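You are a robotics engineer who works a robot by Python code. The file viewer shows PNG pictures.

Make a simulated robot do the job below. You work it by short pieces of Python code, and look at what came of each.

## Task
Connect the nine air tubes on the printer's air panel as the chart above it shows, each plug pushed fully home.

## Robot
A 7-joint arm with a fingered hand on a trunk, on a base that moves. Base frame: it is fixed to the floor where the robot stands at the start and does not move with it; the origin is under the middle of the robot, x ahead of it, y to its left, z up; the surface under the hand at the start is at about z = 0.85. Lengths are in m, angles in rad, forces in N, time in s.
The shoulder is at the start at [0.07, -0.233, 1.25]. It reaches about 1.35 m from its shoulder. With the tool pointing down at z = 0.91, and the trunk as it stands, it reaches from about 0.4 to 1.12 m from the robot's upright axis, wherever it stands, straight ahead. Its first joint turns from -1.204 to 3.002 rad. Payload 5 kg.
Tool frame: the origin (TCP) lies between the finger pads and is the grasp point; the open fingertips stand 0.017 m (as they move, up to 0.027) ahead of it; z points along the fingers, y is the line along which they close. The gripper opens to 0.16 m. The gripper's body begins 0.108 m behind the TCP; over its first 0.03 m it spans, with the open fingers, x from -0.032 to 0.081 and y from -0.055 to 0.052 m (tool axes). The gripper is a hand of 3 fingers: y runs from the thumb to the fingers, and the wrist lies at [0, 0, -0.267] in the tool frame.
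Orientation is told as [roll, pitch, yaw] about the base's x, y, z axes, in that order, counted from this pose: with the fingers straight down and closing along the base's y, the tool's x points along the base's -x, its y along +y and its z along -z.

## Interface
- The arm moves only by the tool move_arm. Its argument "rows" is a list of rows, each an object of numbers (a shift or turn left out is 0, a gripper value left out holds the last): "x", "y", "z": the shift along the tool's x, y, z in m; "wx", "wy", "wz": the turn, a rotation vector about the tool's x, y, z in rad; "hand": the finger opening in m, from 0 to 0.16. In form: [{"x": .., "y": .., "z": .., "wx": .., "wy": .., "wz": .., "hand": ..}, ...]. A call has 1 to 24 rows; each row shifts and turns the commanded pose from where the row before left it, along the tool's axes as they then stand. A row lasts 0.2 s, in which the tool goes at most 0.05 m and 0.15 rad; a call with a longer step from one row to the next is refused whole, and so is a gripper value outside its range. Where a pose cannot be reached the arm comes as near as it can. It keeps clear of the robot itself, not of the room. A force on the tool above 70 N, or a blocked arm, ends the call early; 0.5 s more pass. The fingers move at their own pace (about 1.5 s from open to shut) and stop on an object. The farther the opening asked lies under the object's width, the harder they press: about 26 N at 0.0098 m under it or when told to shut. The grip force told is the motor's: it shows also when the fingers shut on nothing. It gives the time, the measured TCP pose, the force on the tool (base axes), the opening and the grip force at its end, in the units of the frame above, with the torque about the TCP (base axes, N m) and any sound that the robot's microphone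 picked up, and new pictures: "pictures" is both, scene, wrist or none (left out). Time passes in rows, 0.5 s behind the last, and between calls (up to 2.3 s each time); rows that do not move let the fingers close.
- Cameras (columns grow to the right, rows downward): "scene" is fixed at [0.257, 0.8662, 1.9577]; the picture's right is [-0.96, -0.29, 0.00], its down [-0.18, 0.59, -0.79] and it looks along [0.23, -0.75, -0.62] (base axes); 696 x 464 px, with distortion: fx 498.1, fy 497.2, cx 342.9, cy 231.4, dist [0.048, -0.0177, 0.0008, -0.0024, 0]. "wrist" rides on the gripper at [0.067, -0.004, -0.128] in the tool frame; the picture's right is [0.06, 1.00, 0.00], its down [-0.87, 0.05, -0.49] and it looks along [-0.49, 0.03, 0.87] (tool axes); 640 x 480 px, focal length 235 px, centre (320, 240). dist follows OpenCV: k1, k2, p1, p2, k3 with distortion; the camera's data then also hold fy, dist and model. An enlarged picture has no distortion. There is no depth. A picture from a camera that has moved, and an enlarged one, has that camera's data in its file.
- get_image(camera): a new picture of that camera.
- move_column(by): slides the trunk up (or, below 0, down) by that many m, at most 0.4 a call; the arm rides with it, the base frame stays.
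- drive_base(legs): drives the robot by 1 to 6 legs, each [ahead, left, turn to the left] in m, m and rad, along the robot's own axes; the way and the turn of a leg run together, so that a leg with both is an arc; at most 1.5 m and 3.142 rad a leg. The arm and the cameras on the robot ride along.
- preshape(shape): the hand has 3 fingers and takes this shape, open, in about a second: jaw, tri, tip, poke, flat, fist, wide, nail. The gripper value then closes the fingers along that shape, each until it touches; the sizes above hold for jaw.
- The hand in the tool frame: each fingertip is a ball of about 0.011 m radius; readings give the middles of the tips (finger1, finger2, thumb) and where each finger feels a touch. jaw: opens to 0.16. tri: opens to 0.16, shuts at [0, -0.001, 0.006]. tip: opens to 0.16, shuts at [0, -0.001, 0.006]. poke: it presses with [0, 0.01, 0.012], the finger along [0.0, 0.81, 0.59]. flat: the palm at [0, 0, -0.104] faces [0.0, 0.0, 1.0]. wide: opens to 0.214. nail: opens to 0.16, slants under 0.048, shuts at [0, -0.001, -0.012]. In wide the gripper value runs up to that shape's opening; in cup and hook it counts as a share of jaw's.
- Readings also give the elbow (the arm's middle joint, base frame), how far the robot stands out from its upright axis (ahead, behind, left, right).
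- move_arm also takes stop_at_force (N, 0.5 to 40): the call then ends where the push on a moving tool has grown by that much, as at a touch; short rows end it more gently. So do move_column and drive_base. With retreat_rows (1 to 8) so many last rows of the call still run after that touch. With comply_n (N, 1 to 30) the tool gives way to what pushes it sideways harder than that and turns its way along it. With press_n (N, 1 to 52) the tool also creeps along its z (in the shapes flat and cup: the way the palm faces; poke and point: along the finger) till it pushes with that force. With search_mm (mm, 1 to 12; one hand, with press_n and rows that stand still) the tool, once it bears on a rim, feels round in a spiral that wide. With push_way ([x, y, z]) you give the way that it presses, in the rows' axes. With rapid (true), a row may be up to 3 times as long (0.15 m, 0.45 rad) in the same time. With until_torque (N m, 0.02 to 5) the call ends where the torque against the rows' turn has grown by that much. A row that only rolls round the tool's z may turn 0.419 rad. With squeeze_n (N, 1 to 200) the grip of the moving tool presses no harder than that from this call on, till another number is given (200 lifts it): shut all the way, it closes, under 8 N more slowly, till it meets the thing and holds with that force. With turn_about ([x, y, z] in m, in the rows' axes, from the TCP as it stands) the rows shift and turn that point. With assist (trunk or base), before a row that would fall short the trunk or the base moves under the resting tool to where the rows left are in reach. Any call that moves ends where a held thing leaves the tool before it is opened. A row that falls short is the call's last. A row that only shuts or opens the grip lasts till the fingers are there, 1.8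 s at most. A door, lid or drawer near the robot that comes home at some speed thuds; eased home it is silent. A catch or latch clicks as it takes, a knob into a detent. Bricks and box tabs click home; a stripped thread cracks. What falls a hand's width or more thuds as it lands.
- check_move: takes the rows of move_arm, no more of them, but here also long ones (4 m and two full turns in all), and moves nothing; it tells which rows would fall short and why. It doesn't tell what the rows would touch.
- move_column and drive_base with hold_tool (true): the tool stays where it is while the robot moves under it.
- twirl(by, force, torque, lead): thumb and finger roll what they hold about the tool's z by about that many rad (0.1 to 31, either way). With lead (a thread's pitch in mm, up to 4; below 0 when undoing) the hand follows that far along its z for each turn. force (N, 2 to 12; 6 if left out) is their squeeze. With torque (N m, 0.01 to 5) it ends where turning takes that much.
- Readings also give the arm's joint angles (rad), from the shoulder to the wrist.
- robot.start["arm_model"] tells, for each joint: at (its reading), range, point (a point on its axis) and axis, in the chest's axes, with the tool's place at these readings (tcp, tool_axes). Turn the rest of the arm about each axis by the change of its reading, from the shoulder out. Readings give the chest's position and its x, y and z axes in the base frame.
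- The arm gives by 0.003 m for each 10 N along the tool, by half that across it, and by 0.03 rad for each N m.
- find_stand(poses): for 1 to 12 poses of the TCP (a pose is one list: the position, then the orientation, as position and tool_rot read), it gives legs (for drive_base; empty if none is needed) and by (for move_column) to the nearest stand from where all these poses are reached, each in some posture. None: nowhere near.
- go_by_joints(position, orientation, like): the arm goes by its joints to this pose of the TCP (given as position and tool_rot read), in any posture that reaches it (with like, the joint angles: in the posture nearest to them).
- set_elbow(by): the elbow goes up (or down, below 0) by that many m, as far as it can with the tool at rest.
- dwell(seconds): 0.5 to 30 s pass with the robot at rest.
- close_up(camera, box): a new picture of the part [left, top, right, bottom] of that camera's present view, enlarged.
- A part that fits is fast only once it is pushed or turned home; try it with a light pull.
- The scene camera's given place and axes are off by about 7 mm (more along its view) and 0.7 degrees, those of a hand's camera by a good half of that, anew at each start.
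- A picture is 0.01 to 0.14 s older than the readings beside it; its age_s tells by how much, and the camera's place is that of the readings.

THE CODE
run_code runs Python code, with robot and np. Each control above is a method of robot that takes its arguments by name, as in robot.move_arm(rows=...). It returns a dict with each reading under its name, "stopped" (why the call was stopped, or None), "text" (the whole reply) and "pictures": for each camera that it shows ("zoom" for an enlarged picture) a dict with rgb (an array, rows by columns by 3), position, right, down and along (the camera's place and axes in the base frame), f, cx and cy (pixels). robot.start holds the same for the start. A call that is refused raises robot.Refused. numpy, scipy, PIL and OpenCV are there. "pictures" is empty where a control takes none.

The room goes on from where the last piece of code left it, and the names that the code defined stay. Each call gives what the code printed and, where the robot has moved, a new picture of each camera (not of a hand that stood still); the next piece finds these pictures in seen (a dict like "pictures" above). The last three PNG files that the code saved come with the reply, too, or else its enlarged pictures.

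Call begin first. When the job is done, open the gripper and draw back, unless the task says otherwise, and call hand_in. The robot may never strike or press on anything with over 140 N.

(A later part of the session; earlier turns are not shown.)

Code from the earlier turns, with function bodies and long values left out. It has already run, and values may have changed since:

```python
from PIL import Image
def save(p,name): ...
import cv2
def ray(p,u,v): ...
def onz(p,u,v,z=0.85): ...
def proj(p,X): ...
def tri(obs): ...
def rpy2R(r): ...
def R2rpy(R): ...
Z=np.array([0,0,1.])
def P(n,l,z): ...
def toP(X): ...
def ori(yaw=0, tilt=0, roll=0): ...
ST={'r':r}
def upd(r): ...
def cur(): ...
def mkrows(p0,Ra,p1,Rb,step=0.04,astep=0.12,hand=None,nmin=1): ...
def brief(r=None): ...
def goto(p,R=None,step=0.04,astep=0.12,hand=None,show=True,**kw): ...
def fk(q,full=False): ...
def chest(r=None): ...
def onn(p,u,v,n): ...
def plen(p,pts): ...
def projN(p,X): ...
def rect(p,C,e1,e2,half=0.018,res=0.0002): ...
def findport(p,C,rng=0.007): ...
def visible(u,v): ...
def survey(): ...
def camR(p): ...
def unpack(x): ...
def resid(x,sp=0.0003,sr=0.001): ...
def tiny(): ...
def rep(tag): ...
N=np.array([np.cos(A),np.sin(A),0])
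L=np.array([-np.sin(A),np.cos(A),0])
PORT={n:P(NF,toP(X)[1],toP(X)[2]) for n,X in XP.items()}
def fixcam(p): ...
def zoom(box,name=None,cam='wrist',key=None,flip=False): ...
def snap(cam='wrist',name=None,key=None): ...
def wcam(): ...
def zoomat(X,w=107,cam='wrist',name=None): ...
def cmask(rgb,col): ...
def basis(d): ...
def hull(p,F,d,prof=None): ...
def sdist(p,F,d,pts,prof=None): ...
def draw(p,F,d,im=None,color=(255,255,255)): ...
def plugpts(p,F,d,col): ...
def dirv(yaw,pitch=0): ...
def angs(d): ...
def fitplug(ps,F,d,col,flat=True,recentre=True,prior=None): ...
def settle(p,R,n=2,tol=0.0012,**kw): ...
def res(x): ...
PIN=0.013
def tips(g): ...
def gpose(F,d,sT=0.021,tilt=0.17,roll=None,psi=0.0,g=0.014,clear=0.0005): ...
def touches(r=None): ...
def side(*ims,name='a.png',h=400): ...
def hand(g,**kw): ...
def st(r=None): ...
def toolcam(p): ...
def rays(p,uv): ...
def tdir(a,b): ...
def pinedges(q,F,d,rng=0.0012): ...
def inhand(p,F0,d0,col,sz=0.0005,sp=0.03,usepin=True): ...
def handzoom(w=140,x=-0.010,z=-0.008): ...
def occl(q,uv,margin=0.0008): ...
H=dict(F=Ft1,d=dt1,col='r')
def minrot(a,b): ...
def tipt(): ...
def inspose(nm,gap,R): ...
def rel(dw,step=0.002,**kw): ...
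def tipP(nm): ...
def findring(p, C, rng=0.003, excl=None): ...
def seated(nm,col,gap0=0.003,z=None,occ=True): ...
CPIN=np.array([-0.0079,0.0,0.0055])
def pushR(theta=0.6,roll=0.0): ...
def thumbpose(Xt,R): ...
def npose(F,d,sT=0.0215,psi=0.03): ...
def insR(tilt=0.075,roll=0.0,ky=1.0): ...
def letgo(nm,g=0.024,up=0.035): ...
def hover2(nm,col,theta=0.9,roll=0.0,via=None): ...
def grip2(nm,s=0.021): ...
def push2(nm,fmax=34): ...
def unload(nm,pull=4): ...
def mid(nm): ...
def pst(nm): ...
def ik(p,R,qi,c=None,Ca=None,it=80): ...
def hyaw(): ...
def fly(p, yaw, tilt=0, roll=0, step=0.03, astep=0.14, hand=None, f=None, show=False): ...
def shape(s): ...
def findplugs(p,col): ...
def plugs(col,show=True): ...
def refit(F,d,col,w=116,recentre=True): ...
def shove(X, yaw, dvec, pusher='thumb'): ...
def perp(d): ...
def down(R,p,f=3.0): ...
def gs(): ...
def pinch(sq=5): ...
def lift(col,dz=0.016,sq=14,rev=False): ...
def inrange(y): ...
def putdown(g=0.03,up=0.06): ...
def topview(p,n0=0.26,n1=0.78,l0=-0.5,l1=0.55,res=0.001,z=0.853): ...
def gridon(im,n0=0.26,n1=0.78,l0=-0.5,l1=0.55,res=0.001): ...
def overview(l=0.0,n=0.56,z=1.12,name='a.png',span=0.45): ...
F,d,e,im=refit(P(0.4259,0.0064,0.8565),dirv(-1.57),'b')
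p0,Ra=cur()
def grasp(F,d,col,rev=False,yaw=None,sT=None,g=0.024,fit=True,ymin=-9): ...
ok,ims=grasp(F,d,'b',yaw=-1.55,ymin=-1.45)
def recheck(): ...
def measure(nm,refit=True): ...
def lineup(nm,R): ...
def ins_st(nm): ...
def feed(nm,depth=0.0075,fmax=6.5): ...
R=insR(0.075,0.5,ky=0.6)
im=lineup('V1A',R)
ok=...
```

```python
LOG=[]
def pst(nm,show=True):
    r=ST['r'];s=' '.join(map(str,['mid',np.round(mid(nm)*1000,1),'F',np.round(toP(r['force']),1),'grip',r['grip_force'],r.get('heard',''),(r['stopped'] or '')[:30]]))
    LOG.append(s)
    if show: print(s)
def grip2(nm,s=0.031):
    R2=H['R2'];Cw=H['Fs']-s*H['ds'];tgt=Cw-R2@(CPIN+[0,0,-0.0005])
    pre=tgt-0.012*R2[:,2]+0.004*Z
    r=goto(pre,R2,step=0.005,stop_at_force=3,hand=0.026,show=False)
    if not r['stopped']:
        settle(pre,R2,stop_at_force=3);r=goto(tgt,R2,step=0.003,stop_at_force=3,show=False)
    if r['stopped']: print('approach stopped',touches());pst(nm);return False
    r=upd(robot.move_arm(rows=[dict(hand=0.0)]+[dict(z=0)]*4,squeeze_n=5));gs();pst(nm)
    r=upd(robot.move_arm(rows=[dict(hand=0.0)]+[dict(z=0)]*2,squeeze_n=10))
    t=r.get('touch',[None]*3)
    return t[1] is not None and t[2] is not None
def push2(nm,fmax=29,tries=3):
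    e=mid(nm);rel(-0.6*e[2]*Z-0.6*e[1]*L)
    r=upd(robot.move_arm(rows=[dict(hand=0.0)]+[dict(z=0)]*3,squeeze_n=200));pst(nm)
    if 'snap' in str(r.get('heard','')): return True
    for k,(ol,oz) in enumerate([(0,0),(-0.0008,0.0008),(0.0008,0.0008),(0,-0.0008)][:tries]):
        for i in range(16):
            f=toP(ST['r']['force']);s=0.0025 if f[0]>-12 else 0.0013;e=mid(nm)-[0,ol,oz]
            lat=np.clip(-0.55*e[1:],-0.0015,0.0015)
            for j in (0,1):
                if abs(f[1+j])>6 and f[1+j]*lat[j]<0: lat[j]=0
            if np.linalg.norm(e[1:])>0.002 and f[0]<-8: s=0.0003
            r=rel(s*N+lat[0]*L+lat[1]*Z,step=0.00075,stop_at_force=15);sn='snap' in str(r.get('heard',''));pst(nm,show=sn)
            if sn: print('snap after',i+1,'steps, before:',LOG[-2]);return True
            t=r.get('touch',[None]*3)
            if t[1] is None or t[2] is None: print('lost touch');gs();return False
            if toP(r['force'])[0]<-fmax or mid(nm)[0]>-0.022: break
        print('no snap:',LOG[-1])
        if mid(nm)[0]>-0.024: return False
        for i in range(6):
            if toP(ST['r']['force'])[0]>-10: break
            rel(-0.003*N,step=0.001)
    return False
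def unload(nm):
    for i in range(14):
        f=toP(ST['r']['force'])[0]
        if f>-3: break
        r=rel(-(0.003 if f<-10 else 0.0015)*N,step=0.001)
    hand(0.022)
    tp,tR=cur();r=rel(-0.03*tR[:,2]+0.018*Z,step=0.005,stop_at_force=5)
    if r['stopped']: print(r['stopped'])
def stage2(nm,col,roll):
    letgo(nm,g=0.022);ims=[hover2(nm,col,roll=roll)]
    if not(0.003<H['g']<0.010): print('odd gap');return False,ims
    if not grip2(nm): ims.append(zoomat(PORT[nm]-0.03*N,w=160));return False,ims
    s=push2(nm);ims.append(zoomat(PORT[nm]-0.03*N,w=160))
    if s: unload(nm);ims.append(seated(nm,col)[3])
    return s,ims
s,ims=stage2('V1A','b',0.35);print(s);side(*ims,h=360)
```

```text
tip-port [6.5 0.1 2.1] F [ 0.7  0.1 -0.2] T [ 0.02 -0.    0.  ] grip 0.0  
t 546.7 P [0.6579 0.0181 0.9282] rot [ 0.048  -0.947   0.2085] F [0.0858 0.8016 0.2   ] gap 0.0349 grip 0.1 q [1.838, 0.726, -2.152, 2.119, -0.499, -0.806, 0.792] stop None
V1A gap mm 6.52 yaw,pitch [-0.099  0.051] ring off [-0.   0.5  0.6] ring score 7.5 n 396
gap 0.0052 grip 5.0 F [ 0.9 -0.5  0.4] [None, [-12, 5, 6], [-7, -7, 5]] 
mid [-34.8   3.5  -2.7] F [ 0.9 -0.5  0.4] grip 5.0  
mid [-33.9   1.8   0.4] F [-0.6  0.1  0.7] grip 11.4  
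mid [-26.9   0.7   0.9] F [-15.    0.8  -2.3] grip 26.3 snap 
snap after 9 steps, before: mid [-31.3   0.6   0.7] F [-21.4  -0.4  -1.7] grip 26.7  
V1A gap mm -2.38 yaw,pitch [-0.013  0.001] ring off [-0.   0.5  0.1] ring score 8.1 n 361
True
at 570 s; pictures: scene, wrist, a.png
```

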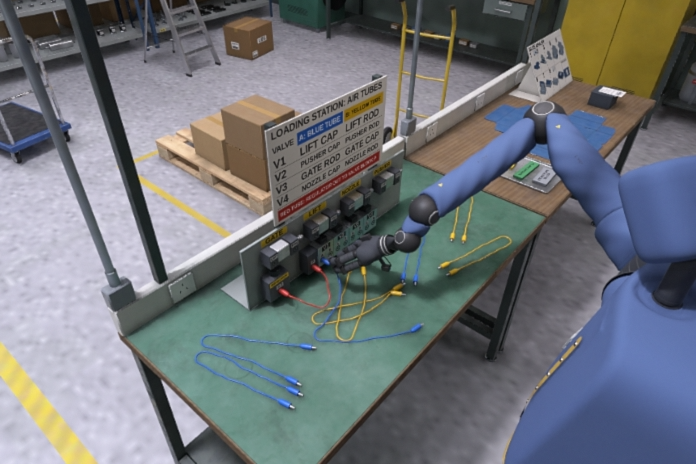

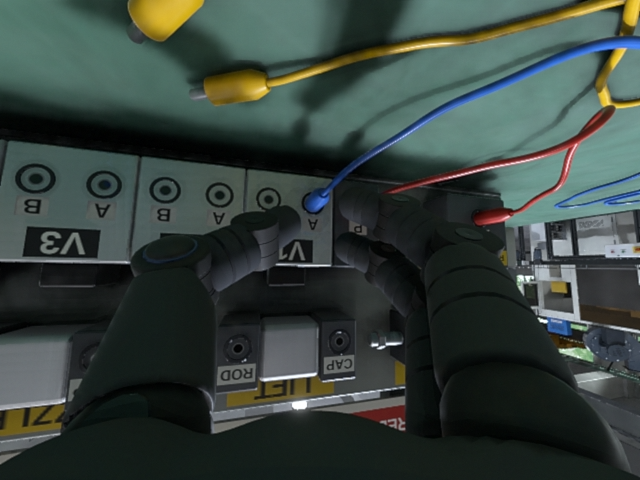

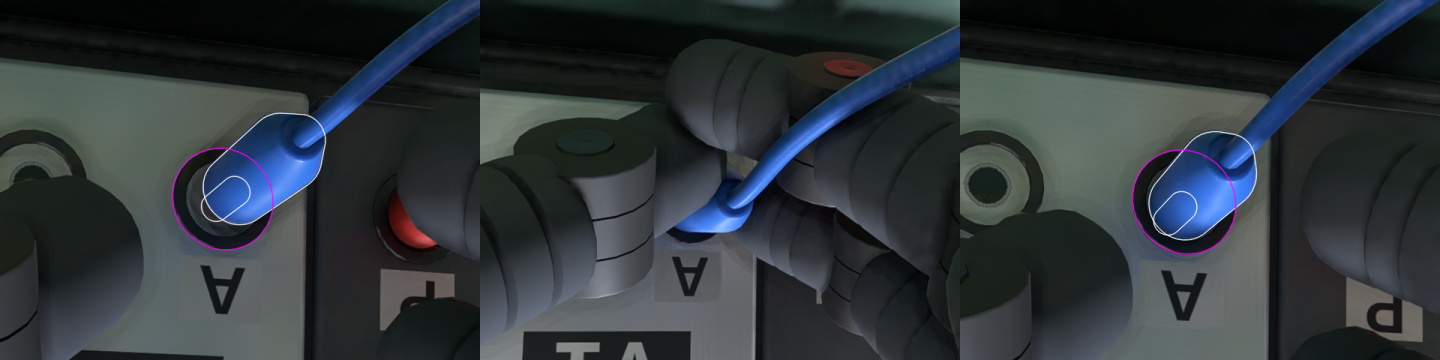

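```python
def backoff():
    tp,tR=cur();rel(-0.04*tR[:,2]+0.04*Z,step=0.012,stop_at_force=4);fly(P(0.56,toP(tp)[1]-0.03,1.04),0,0.1,step=0.025)
backoff()
fly(P(0.37,0.03,0.96),1.36,hand=0.16)
F,d,e,im=refit(P(0.3527,0.0204,0.8565),dirv(-1.8),'b')
print(shove(F-0.008*d-0.022*perp(d),angs(d)[0]+np.pi,0.026*perp(d)))
fly(P(0.38,0.03,0.96),0.8);o=plugs('b');tiny()
```

```text
fit [0.3506 0.0184] -1.759 err 0.06
tip z 0.8614 {'touch': [None, None, [0.0004, -0.0939, 0.0147]]}
True
b [0.3752 0.0144] -1.54 461
b [0.5073 0.4023] -0.29 2159
b [ 0.4648 -0.1259] 2.1 501
b [ 0.4993 -0.1072] 2.14 543
b [0.5384 0.2838] -2.47 554
at 593 s; pictures: scene, wrist, t.png
```

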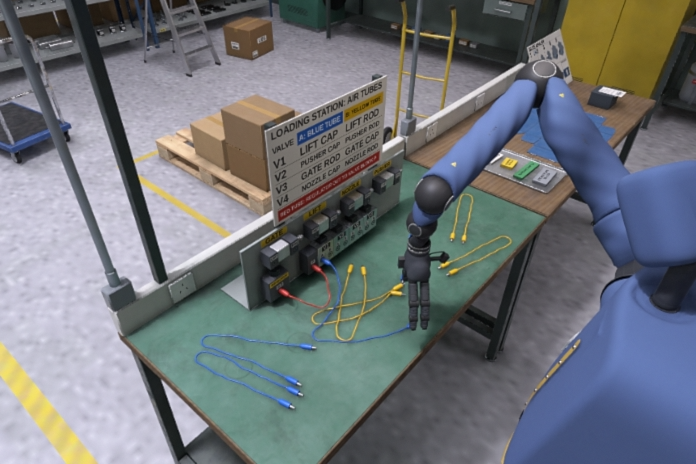

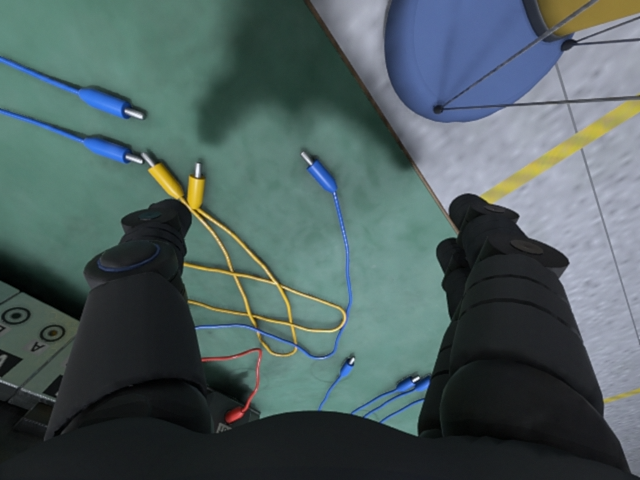

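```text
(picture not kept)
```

```python
F,d,e,im=refit(P(0.3752,0.0144,0.8565),dirv(-1.54),'b')
ok,ims=grasp(F,d,'b',ymin=-1.42);print(ok)
def carry(pts,step=0.012):
    for p in pts:
        if not fly(P(*p[:3]),*p[3:],step=step,astep=0.08,f=4): return False
    gs();return True
if ok and carry([(0.43,0.02,0.90,-1.1),(0.52,0.035,0.96,-0.4),(0.61,0.054,1.005,0)]):
    ims.append(recheck())
    R=insR(0.01,0,ky=0.9);im=lineup('LC',R)
    if im is not None:
        ims.append(im);print(feed('LC'));ims.append(handzoom(w=200,x=-0.02))
side(*ims[-3:],h=360)
```

```text
fit [0.3739 0.0133] -1.57 err 0.07
fit [0.3735 0.0121] -1.565 err 0.07
down z 0.8494 off [ 3.3 -0.7] F 4.4 [None, [-18, 17, -1], [1, -24, -1]]
gap 0.009 grip 5.5 F [1.4 0.4 2.4] [[13, 7, -8], [-15, 6, -8], [-1, -8, -10]] 
gap 0.0059 grip 14.0 F [0.4 0.6 0. ] [[13, 5, -8], [-14, 5, -10], [0, -8, -10]] 
inhand [-19.9  -2.1  -9.4] [-0.994 -0.108 -0.035] 0.11
True
gap 0.0058 grip 13.9 F [ 0.5  0.8 -0.8] [[14, 5, -8], [-14, 5, -10], [-2, -8, -10]] 
inhand [-21.1  -2.2  -7.9] [-0.994 -0.103 -0.027] 0.11
score 12.7 img [10.1  1.4 -0.3] abs [10.1  0.9  0.4] dir [ 0.999 -0.009  0.042] tip shift [ 0.4 -0.3  0. ]
score 13.3 img [10.1  1.1 -0.3] abs [10.1  0.8  0.4] dir [ 0.999 -0.009  0.042] tip shift [ 0.3 -0.3  0. ]
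tip-port [ 0.6  0.3 -0.7] F [-0.4  0.5  0.6] T [ 0.    0.   -0.02] grip 4.3  
tip-port [2.2 1.1 0.1] F [-1.3  0.2 -0.9] T [-0.01 -0.    0.01] grip 4.9  
tip-port [ 4.6 -0.3  0.4] F [-4.2 -1.1  0.3] T [-0.05 -0.02  0.02] grip 7.3  
tip-port [ 7.1  0.6 -0.3] F [-4.6  0.4  1.3] T [ 0.   -0.09 -0.01] grip 13.9  
tip-port [ 7.3  1.  -0.2] F [-7.5 -1.6  1. ] T [ 0.02 -0.07 -0.01] grip 13.9  
True
at 632 s; pictures: scene, wrist, a.png
```

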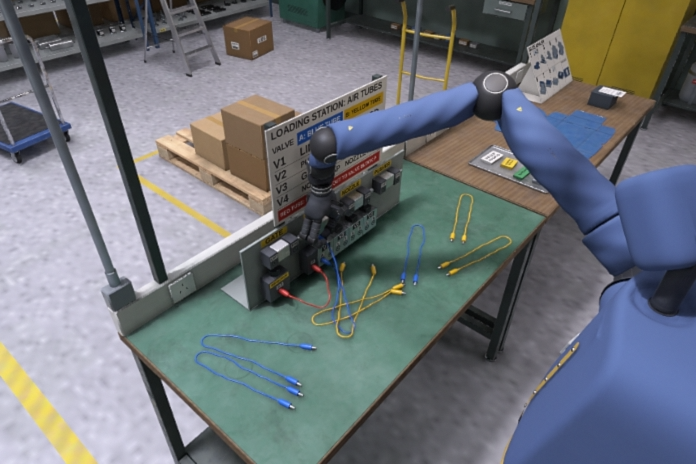

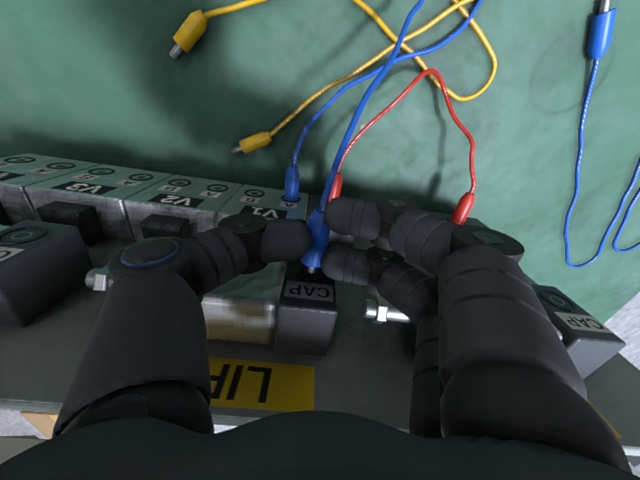

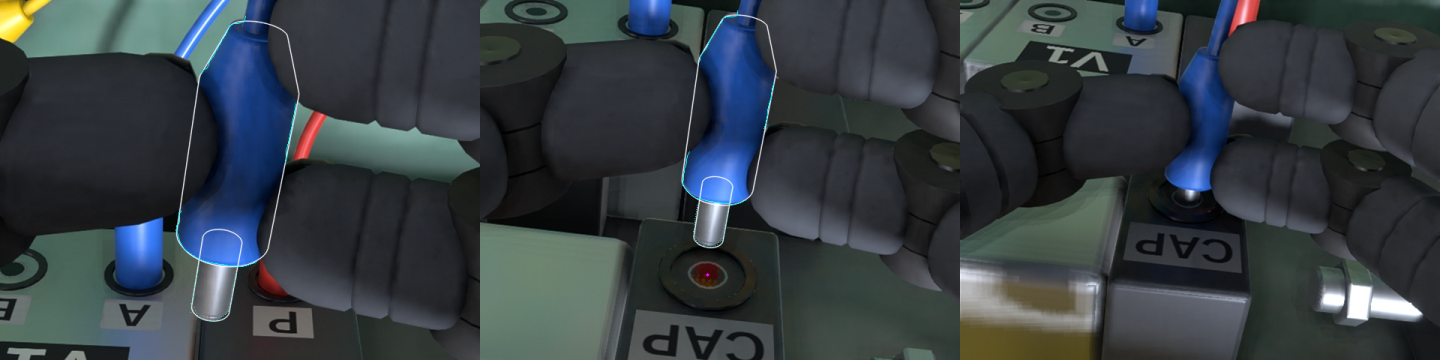

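```python
def stage2(nm,col,roll,s_=0.033):
    letgo(nm,g=0.022);ims=[hover2(nm,col,roll=roll)]
    if not(0.002<H['g']<0.011): print('odd gap');return False,ims
    g=np.clip(H['g'],0.0055,0.0075);H['Fs']=H['Fs']+(H['g']-g)*H['ds']
    if not grip2(nm,s_): ims.append(zoomat(PORT[nm]-0.03*N,w=160));return False,ims
    s=push2(nm);ims.append(zoomat(PORT[nm]-0.03*N,w=160))
    if s: unload(nm);ims.append(zoomat(PORT[nm]-0.015*N,w=140))
    return s,ims
s,ims=stage2('LC','b',0.15);print(s);side(*ims,h=300,name='b.png')
if s:
    tp,tR=cur();rel(-0.04*tR[:,2]+0.04*Z,step=0.012,stop_at_force=4)
    overview(-0.05,n=0.6,z=1.15);o=plugs('y')
```

```text
tip-port [6.8 0.2 0.2] F [-0.3 -0.7 -0.4] T [-0.04 -0.02  0.02] grip 0.1  
t 649.5 P [0.6639 0.0466 1.05  ] rot [-0.265  -0.88    0.4595] F [-0.5382 -0.0172 -0.2   ] gap 0.034 grip 0.0 q [2.108, 0.532, -2.15, 2.121, -0.908, -0.649, 1.126] stop None
LC gap mm 0.97 yaw,pitch [-0.06   0.102] ring off [-0.   0.8 -2.1] ring score 4.6 n 241
odd gap
False
at 649 s; pictures: scene, wrist, b.png
```

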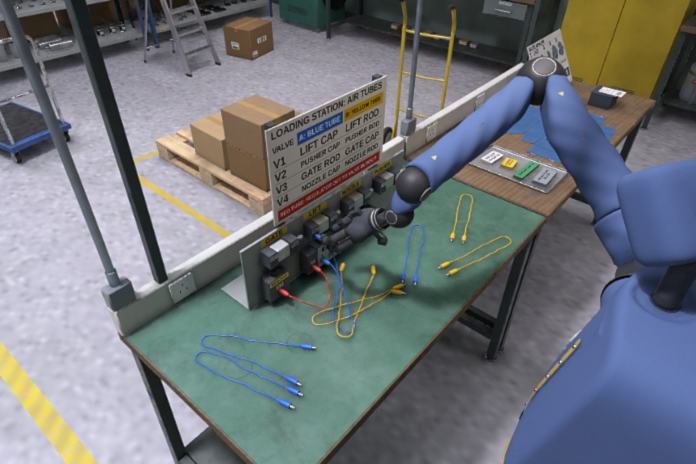

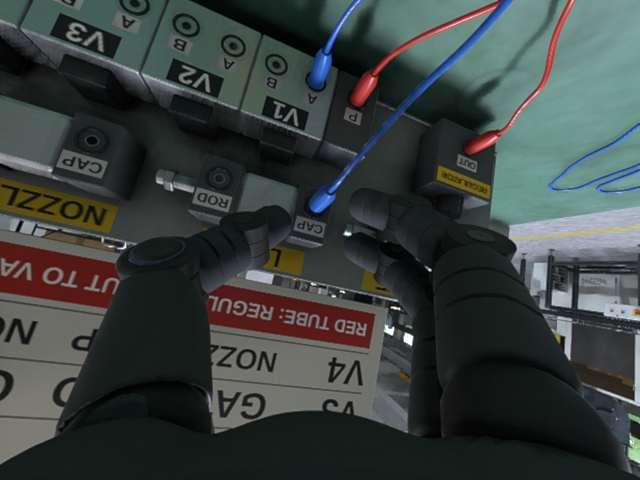

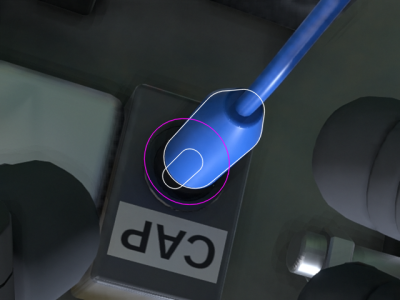

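```python
_findring=findring
def findring(p,C,rng=0.0012,excl=None):
    X,s=_findring(p,C,rng,excl)
    if np.linalg.norm(X-C)>0.0015 or s<4: return C.copy(),s
    return X,s
g,Fs,ds,im=seated('LC','b',gap0=0.006);H.update(Fs=Fs,ds=ds,g=g)
def finish(nm,col,s_=0.033):
    ims=[]
    g=np.clip(H['g'],0.006,0.007);H['Fs']=H['Fs']+(H['g']-g)*H['ds'];H['g']=g
    if not grip2(nm,s_): ims.append(zoomat(PORT[nm]-0.03*N,w=160));return False,ims
    s=push2(nm);ims.append(zoomat(PORT[nm]-0.03*N,w=160))
    if s:
        unload(nm);ims.append(zoomat(PORT[nm]-0.015*N,w=140))
        tp,tR=cur();rel(-0.04*tR[:,2]+0.04*Z,step=0.012,stop_at_force=4)
    return s,ims
def stage2(nm,col,roll,s_=0.033):
    letgo(nm,g=0.022);ims=[hover2(nm,col,roll=roll)]
    if not(0.002<H['g']<0.0115): print('odd gap');return False,ims
    s,i2=finish(nm,col,s_);return s,ims+i2
s,ims=finish('LC','b');print(s);side(im,*ims,h=300,name='b.png')
if s:
    overview(-0.05,n=0.6,z=1.15);o=plugs('y')
```

```text
LC gap mm 7.55 yaw,pitch [-0.026  0.071] ring off [0.  0.3 0.2] ring score 4.3 n 379
gap 0.0006 grip 2.8 F [-0.3 -0.1  0.1] [None, [-13, 2, 8], [-7, -6, 7]] 
mid [-36.    2.   -2.9] F [-0.3 -0.1  0.1] grip 2.8  
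mid [-38.8   0.9  -1. ] F [ 0.1  2.3 -0.2] grip 25.3  
mid [-31.9   0.5   0.5] F [-12.9   3.8  -1.8] grip 26.0 snap 
snap after 6 steps, before: mid [-33.3   1.1   0.5] F [-11.3   2.7  -2.2] grip 26.0  
True
y [ 0.4024 -0.2307] 1.32 427
y [ 0.4421 -0.2412] 1.31 460
y [ 0.4558 -0.4079] 1.94 495
y [ 0.4879 -0.0399] 1.67 941
y [ 0.4923 -0.3916] 1.95 454
y [ 0.6115 -0.0853] -0.77 366
y [ 0.6749 -0.0032] 2.09 386
at 677 s; pictures: scene, wrist, b.png, a.png
```

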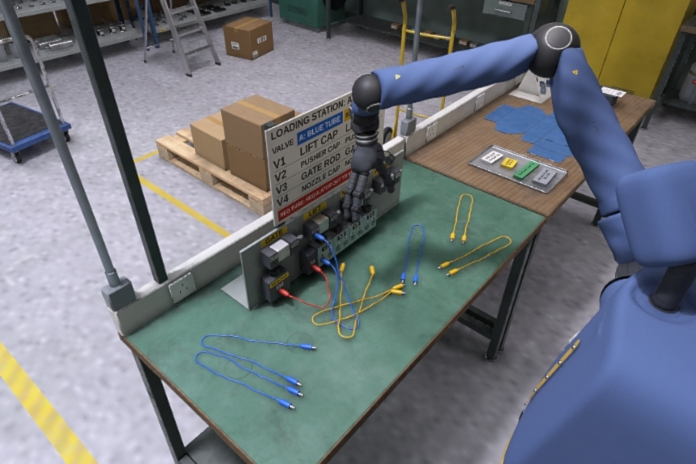

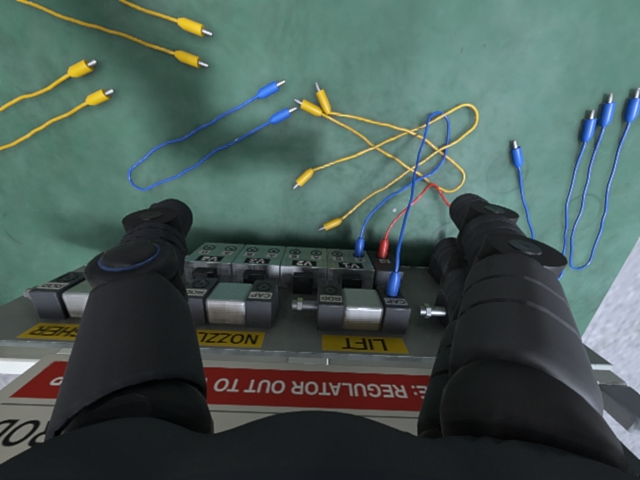

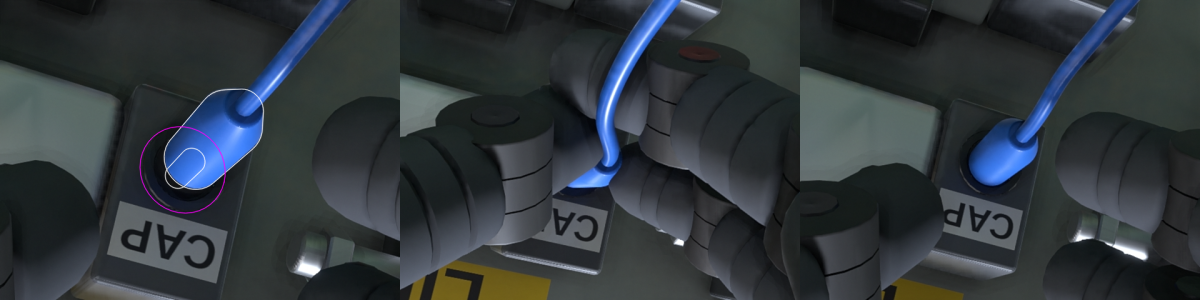

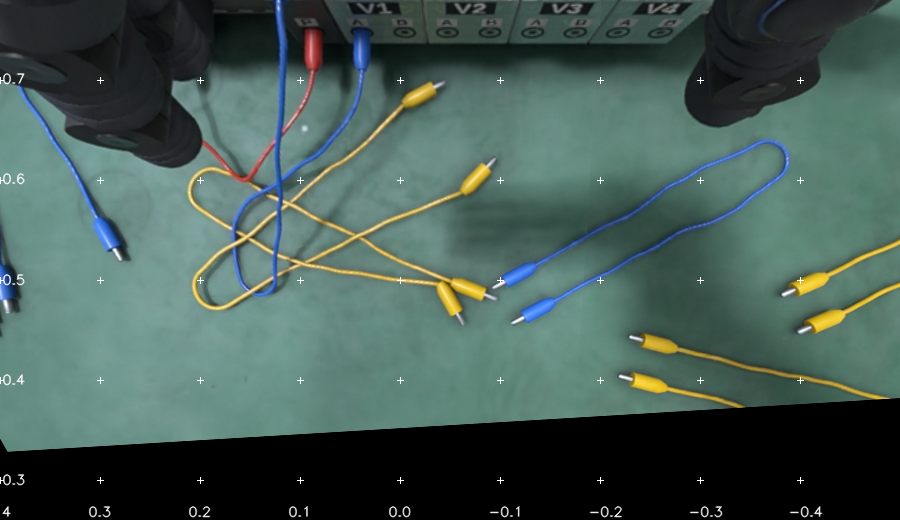

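```python
z=zoomat(P(0.55,0.08,0.853),w=220)
im=topview(z,n0=0.44,n1=0.72,l0=-0.12,l1=0.24,res=0.0004)
Image.fromarray(im).save('a.png')
```

```text
at 677 s; pictures: a.png
```

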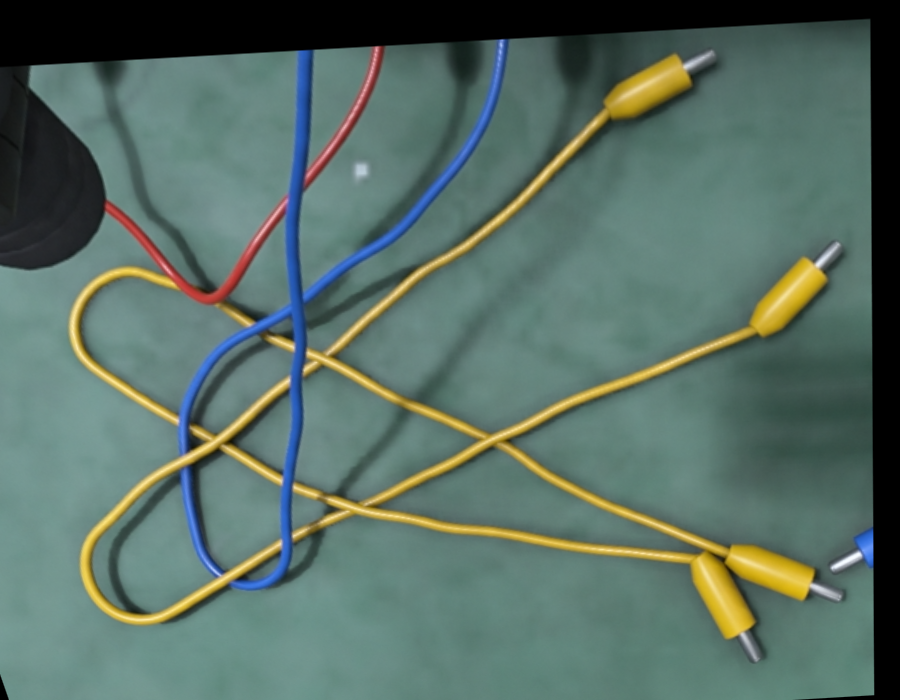

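```python
def shove(X,yaw,dvec,pusher='thumb',roll=0.14,high=0.07):
    shape('jaw')
    if ST['r']['finger_gap']<0.15: hand(0.16)
    roll=roll if pusher=='thumb' else -roll;R=ori(yaw,0,roll);t=np.array([0,-0.092,0.005]) if pusher=='thumb' else np.array([0,0.091,0.006])
    X=X.copy();X[2]=0.8625;p=X-R@t
    if not fly(p+high*Z,yaw,0,roll): return False
    r=goto(p+0.018*Z,R,step=0.012,show=False,stop_at_force=3)
    if r['stopped']: print('shove blocked',touches());rel(0.02*Z,step=0.01);return False
    settle(p+0.018*Z,R,tol=0.0008,stop_at_force=3)
    r=goto(p-0.004*Z,R,step=0.002,stop_at_force=2.5,show=False);tp,tR=cur();zt=(tp+tR@t)[2];print('tip z',round(zt,4))
    if zt>0.8675: rel(0.04*Z,step=0.01);return False
    rel(0.0015*Z)
    r=rel(dvec,step=0.004,stop_at_force=4)
    if r['stopped']: print(r['stopped'])
    rel(-0.003*dvec/np.linalg.norm(dvec)+0.002*Z);rel(0.05*Z,step=0.012);return True
fly(P(0.45,-0.06,1.0),1.57)
print(shove(P(0.523,-0.05,0),1.57,-0.125*N+0.01*L))
print(shove(P(0.622,-0.06,0),1.7,-0.10*N))
fly(P(0.58,-0.03,0.95),1.57)
F,d,e,im=refit(P(0.692,-0.033,0.8565),dirv(-1.1),'y')
side(im,snap(),h=360)
```

```text
tip z 0.861
True
tip z 0.8609
True
fit [ 0.7138 -0.0212] -1.068 err 0.12
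at 717 s; pictures: scene, wrist, a.png
```

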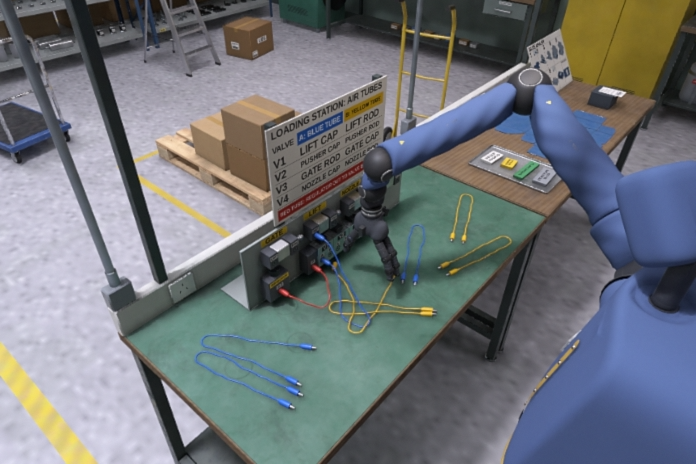

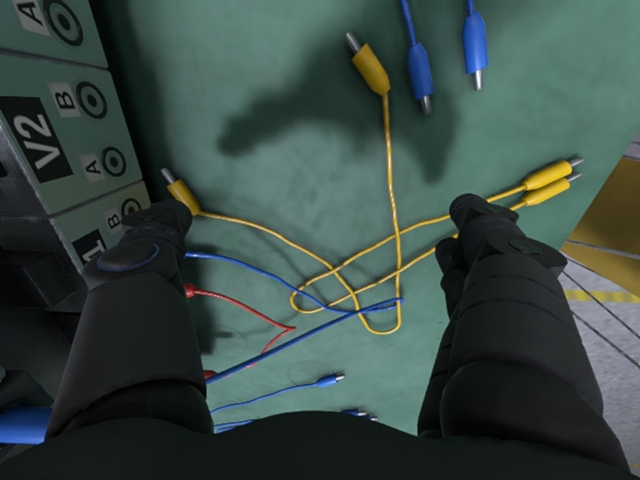

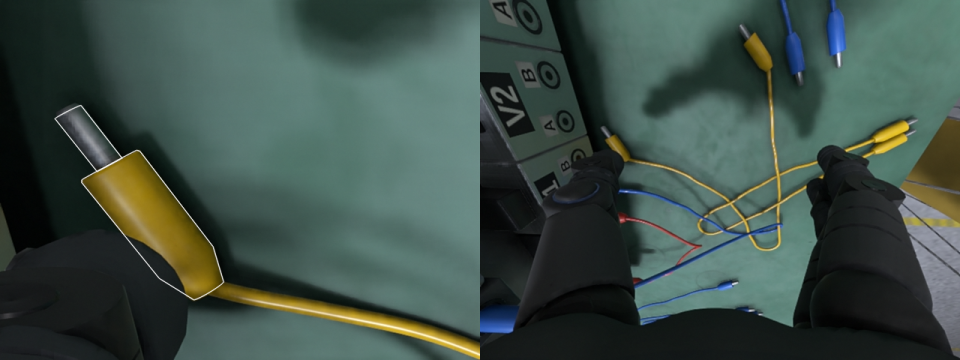

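```python
w=snap()
print([np.round(toP(onz(w,*uv,0.853))[:2],3).tolist() for uv in [(200,212),(250,224),(285,239),(330,268),(345,288)]])
tF=np.array([0,0.091,0.006])
def fpose(n,l,z,yaw,roll=-0.14): 
    R=ori(yaw,0,roll);return P(n,l,z)-R@tF,R
fly(P(0.58,-0.08,0.98),0.5)
p,R=fpose(0.643,0.0,0.93,-0.3);fly(p,-0.3,0,-0.14)
goto(*fpose(0.643,0.0,0.876,-0.3),step=0.008,stop_at_force=3,show=False)
goto(*fpose(0.645,0.046,0.876,-0.3),step=0.005,stop_at_force=3,show=False)
goto(*fpose(0.645,0.046,0.858,-0.3),step=0.002,stop_at_force=2.5,show=False);rel(0.001*Z);tp,tR=cur();zt=(tp+tR@tF)[2];print(zt,touches())
ims=[snap()]
goto(*fpose(0.632,-0.005,zt,-0.6),step=0.004,stop_at_force=4,show=False);ims.append(snap())
side(*ims,h=400)
```

```text
[[0.696, 0.009], [0.647, 0.019], [0.611, 0.035], [0.559, 0.071], [0.538, 0.1]]
0.8624610354936392 {}
at 733 s; pictures: scene, wrist, a.png
```

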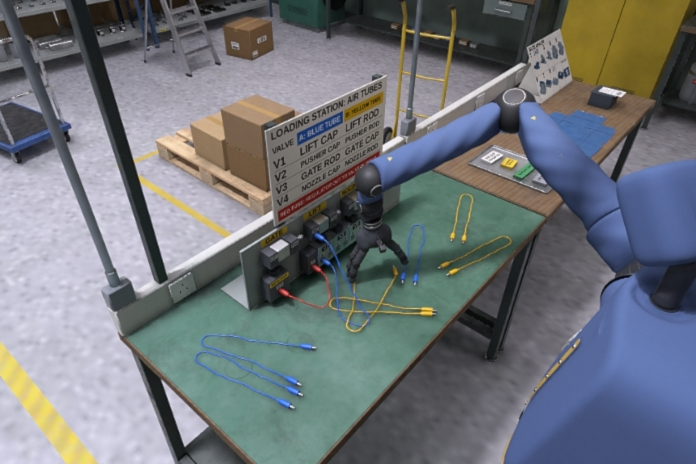

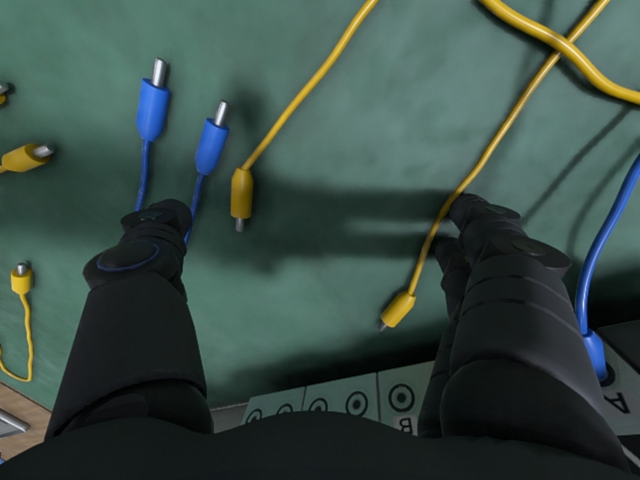

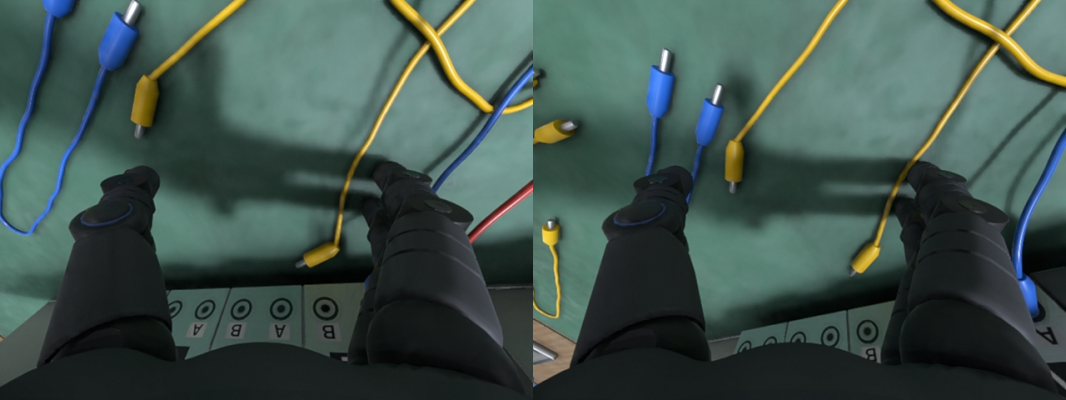

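```python
goto(*fpose(0.592,-0.03,zt,-1.0),step=0.004,stop_at_force=4,show=False)
rel(0.004*N+0.002*Z);rel(0.06*Z,step=0.012)
overview(-0.05,n=0.6,z=1.13);o=plugs('y')
```

```text
y [ 0.3748 -0.0532] -1.51 574
y [ 0.4031 -0.231 ] 1.3 454
y [ 0.4421 -0.2416] 1.28 451
y [ 0.4557 -0.4088] 1.94 498
y [ 0.4923 -0.3931] 1.97 463
y [ 0.5515 -0.1309] -0.76 387
y [ 0.6232 -0.1193] -0.92 356
at 743 s; pictures: scene, wrist, a.png
```

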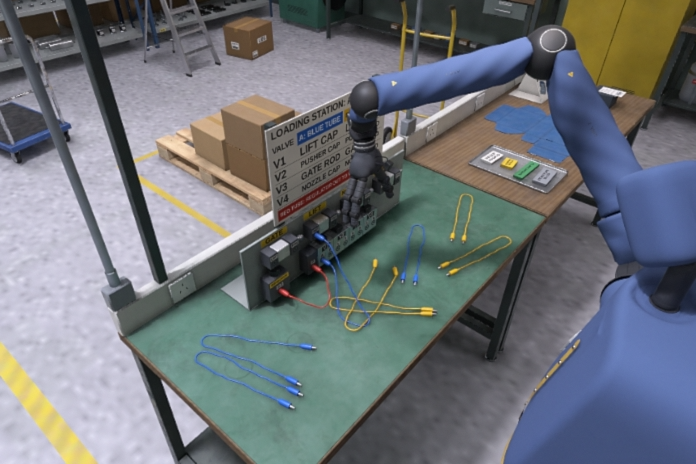

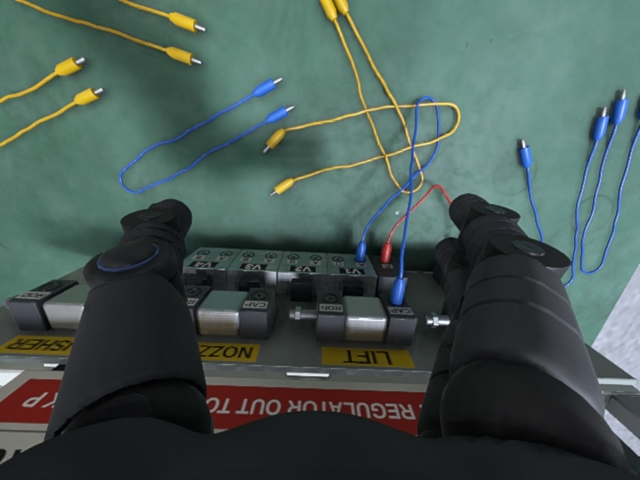

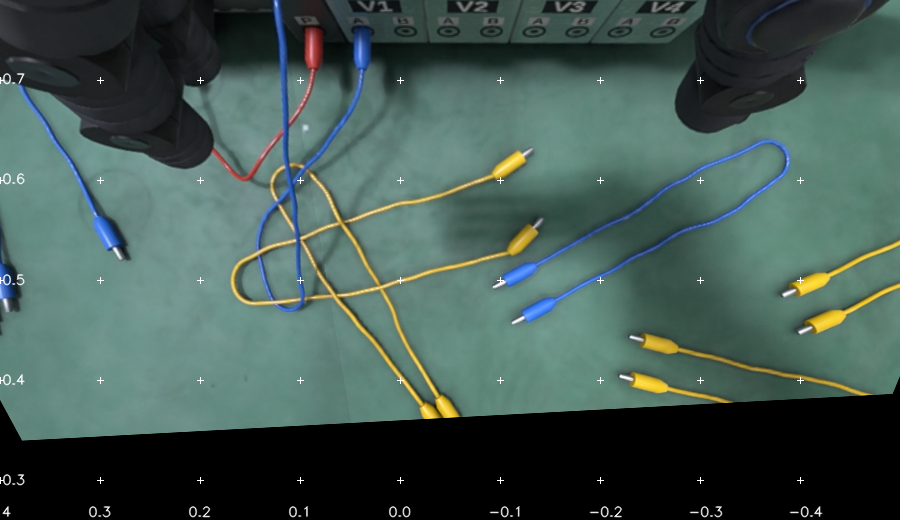

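```python
fly(P(0.58,-0.25,1.0),0)
print(shove(P(0.617,-0.362,0),0.3,-0.095*L+0.01*N))
fly(P(0.5,-0.15,0.98),1.0)
print(shove(P(0.566,-0.115,0),2.2,0.03*dirv(-2.6)))
fly(P(0.58,-0.10,0.96),-0.5);o=plugs('y');o2=plugs('b');tiny()
```

```text
tip z 0.8607
True
tip z 0.8607
True
y [ 0.4035 -0.2319] 1.26 454
y [ 0.4417 -0.2421] 1.29 433
y [ 0.4926 -0.3933] 1.94 535
y [ 0.5245 -0.1445] -1.36 454
y [ 0.6226 -0.1198] -0.96 481
b [ 0.4972 -0.1936] 1.98 526
b [ 0.5341 -0.1731] 1.96 503
at 781 s; pictures: scene, wrist, t.png
```

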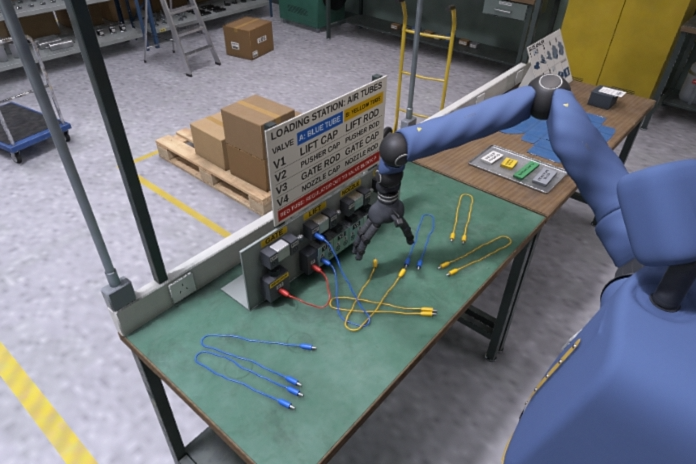

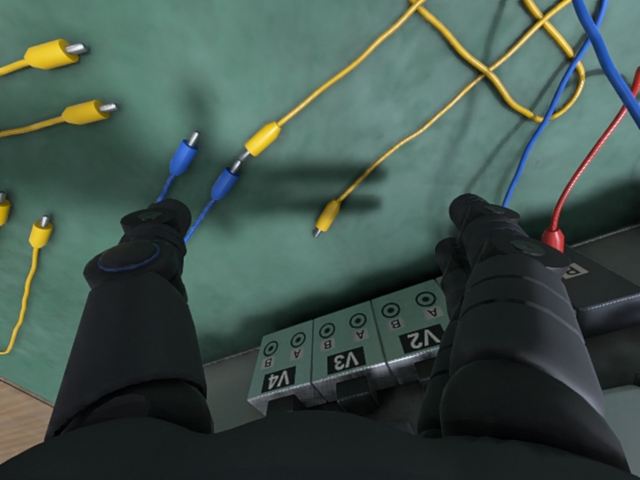

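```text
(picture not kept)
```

```python
def stage1(nm,roll,tilt,ky=0.6):
    ims=[recheck()]
    if abs(H['d'][1])>0.2 or abs(H['d'][2])>0.09: print('plug skewed in hand');return False,ims
    R=insR(tilt,roll,ky=ky);im=lineup(nm,R)
    if im is None: return False,ims
    ims.append(im);ok=feed(nm);ims.append(handzoom(w=200,x=-0.02));return ok,ims
ok,ims=grasp(P(0.6226,-0.1198,0.8565),dirv(-0.96),'y');print(ok)
if ok and carry([(0.605,-0.07,0.895,-0.6),(0.625,-0.016,0.905,0,0.06,0.35)]):
    ok,i2=stage1('V1B',0.5,0.075);ims+=i2;print(ok)
side(*ims[-3:],h=340)
```

```text
fit [ 0.6228 -0.122 ] -0.951 err 0.1
down z 0.8485 off [-0.9  0.6] F 3.5 [[16, 20, -1], [-15, 21, -2], [0, -24, -2]]
gap 0.0084 grip 4.6 F [0.5 0.1 3.6] [[14, 10, -4], [-14, 6, -9], [-1, -9, -9]] 
gap 0.0066 grip 9.0 F [ 0.4 -0.2  0.2] [[11, 5, -9], [-14, 5, -10], [0, -7, -10]] 
inhand [-22.4  -2.8  -7.3] [-0.99  -0.143 -0.017] 0.16
True
gap 0.0061 grip 9.6 F [-0.9 -0.3  0.7] [[12, 6, -9], [-14, 4, -11], [-2, -7, -10]] 
inhand [-22.8  -2.6  -7. ] [-0.989 -0.14  -0.036] 0.12
score 10.8 img [9.1 0.8 0.8] abs [9.1 1.3 0.6] dir [ 0.992 -0.109  0.068] tip shift [ 0.3 -0.3 -0.3]
score 11.6 img [9.6 0.3 0.1] abs [ 9.6 -0.3 -0.2] dir [ 0.992 -0.11   0.07 ] tip shift [ 0.3 -0.3 -0.3]
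tip-port [-3.2 -0.5  1. ] F [ 0.3 -0.4 -0.5] T [0.02 0.02 0.03] grip 9.6  
tip-port [ 1.3 -1.   1.4] F [-0.1  1.2 -0.6] T [-0.    0.01  0.01] grip 9.2  
tip-port [ 4.4 -0.9 -0.2] F [-1.4 -0.5  0. ] T [-0.   -0.02  0.  ] grip 9.5  
tip-port [ 4.5  0.4 -1.2] F [-6.4 -0.7 -0.2] T [ 0.   -0.11 -0.07] grip 14.2  
tip-port [ 5.5 -0.6 -0.3] F [-7.9 -0.3  0. ] T [-0.05 -0.1  -0.03] grip 14.3  
True
at 808 s; pictures: scene, wrist, a.png
```

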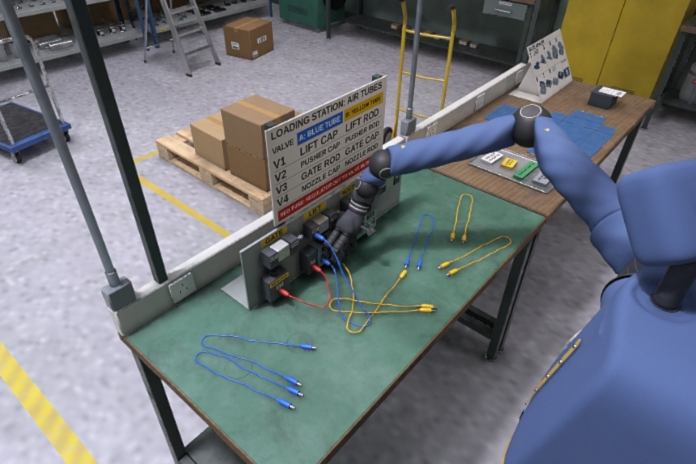

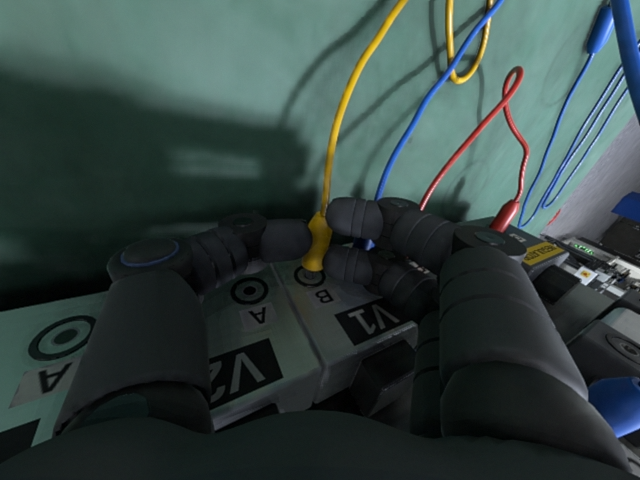

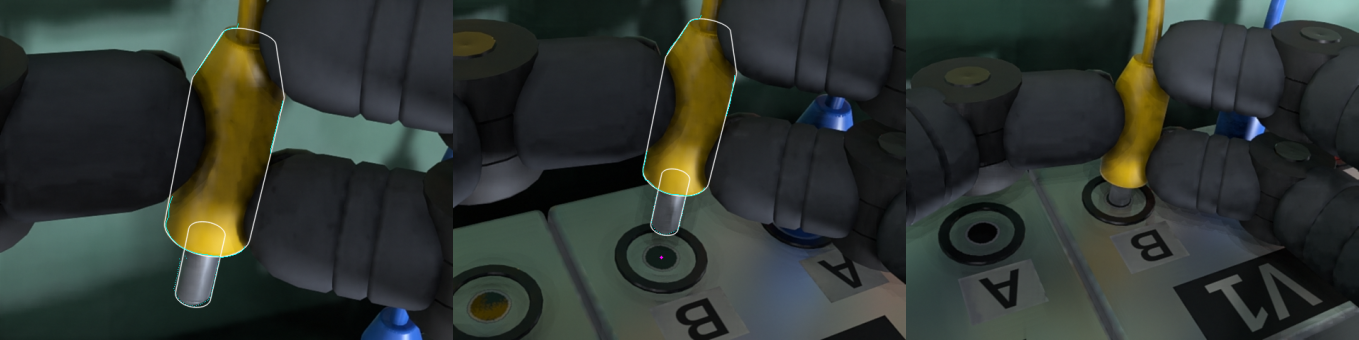

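```python
def deepen(nm,wz=0.0,fm=9):
    if wz: r=upd(robot.move_arm(rows=[dict(wz=wz/3)]*3,turn_about=(H['F']+0.009*H['d']).tolist(),stop_at_force=6));ins_st(nm)
    for i in range(3):
        if toP(ST['r']['force'])[0]<-fm or tipP(nm)[0]>7.5: break
        rel(0.001*N,step=0.0005,stop_at_force=5);ins_st(nm)
deepen('V1B',-0.04)
if tipP('V1B')[0]>5.3:
    s,ims=stage2('V1B','y',0.35);print(s);side(*ims,h=300,name='b.png')
    if s: overview(-0.1,n=0.58,z=1.13);o=plugs('y');o2=plugs('b')
```

```text
tip-port [ 6.7 -0.  -0.4] F [-6.6 -0.7  0.6] T [-0.   -0.07 -0.06] grip 13.8  
tip-port [ 7.  -0.1 -0.8] F [-7.8 -0.5  0.7] T [-0.   -0.07 -0.07] grip 14.4  
tip-port [ 7.8 -0.2 -0.4] F [-7.4 -1.   1.7] T [ 0.03 -0.07 -0.05] grip 13.9  
tip-port [ 7.4 -0.4 -0. ] F [ 0.3 -0.7  0.1] T [-0.03  0.03  0.01] grip 0.0  
t 828.0 P [ 0.6617 -0.0198  0.9284] rot [ 0.044  -0.945   0.2105] F [-0.1145 -0.4867 -0.4   ] gap 0.0351 grip 0.0 q [1.808, 0.817, -2.11, 2.119, -0.489, -0.771, 0.698] stop None
V1B gap mm 5.48 yaw,pitch [-0.052  0.081] ring off [-0.  -0.   0.9] ring score 8.5 n 380
gap 0.0 grip 5.6 F [-1.2 -0.4  1.2] [None, [-14, 5, 10], [-7, -4, 7]] 
mid [-34.6   3.2  -1.9] F [-1.2 -0.4  1.2] grip 5.6  
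mid [-38.3   3.2  -2.1] F [-2.4  1.2  0.5] grip 26.3  
mid [-32.5  -0.6  -0.7] F [-11.5   5.3   0.2] grip 26.2 snap 
snap after 6 steps, before: mid [-35.1   1.4  -0.5] F [-9.9  4.5 -0.1] grip 25.9  
True
y [ 0.3658 -0.0649] -2.18 1000
y [ 0.4024 -0.2315] 1.3 433
y [ 0.441 -0.241] 1.34 408
y [ 0.4547 -0.409 ] 1.97 482
y [ 0.4916 -0.3933] 1.98 430
y [ 0.5185 -0.1439] -1.37 388
y [0.7474 0.0015] 0.02 835
b [0.4867 0.386 ] -2.64 634
b [ 0.4972 -0.1932] 1.96 508
b [ 0.5331 -0.1727] 1.98 518
b [0.5359 0.2833] -2.53 573
b [0.7477 0.0446] -0.03 839
b [0.7758 0.1533] 0.24 613
b [0.84   0.1562] 0.04 1611
at 854 s; pictures: scene, wrist, b.png, a.png
```

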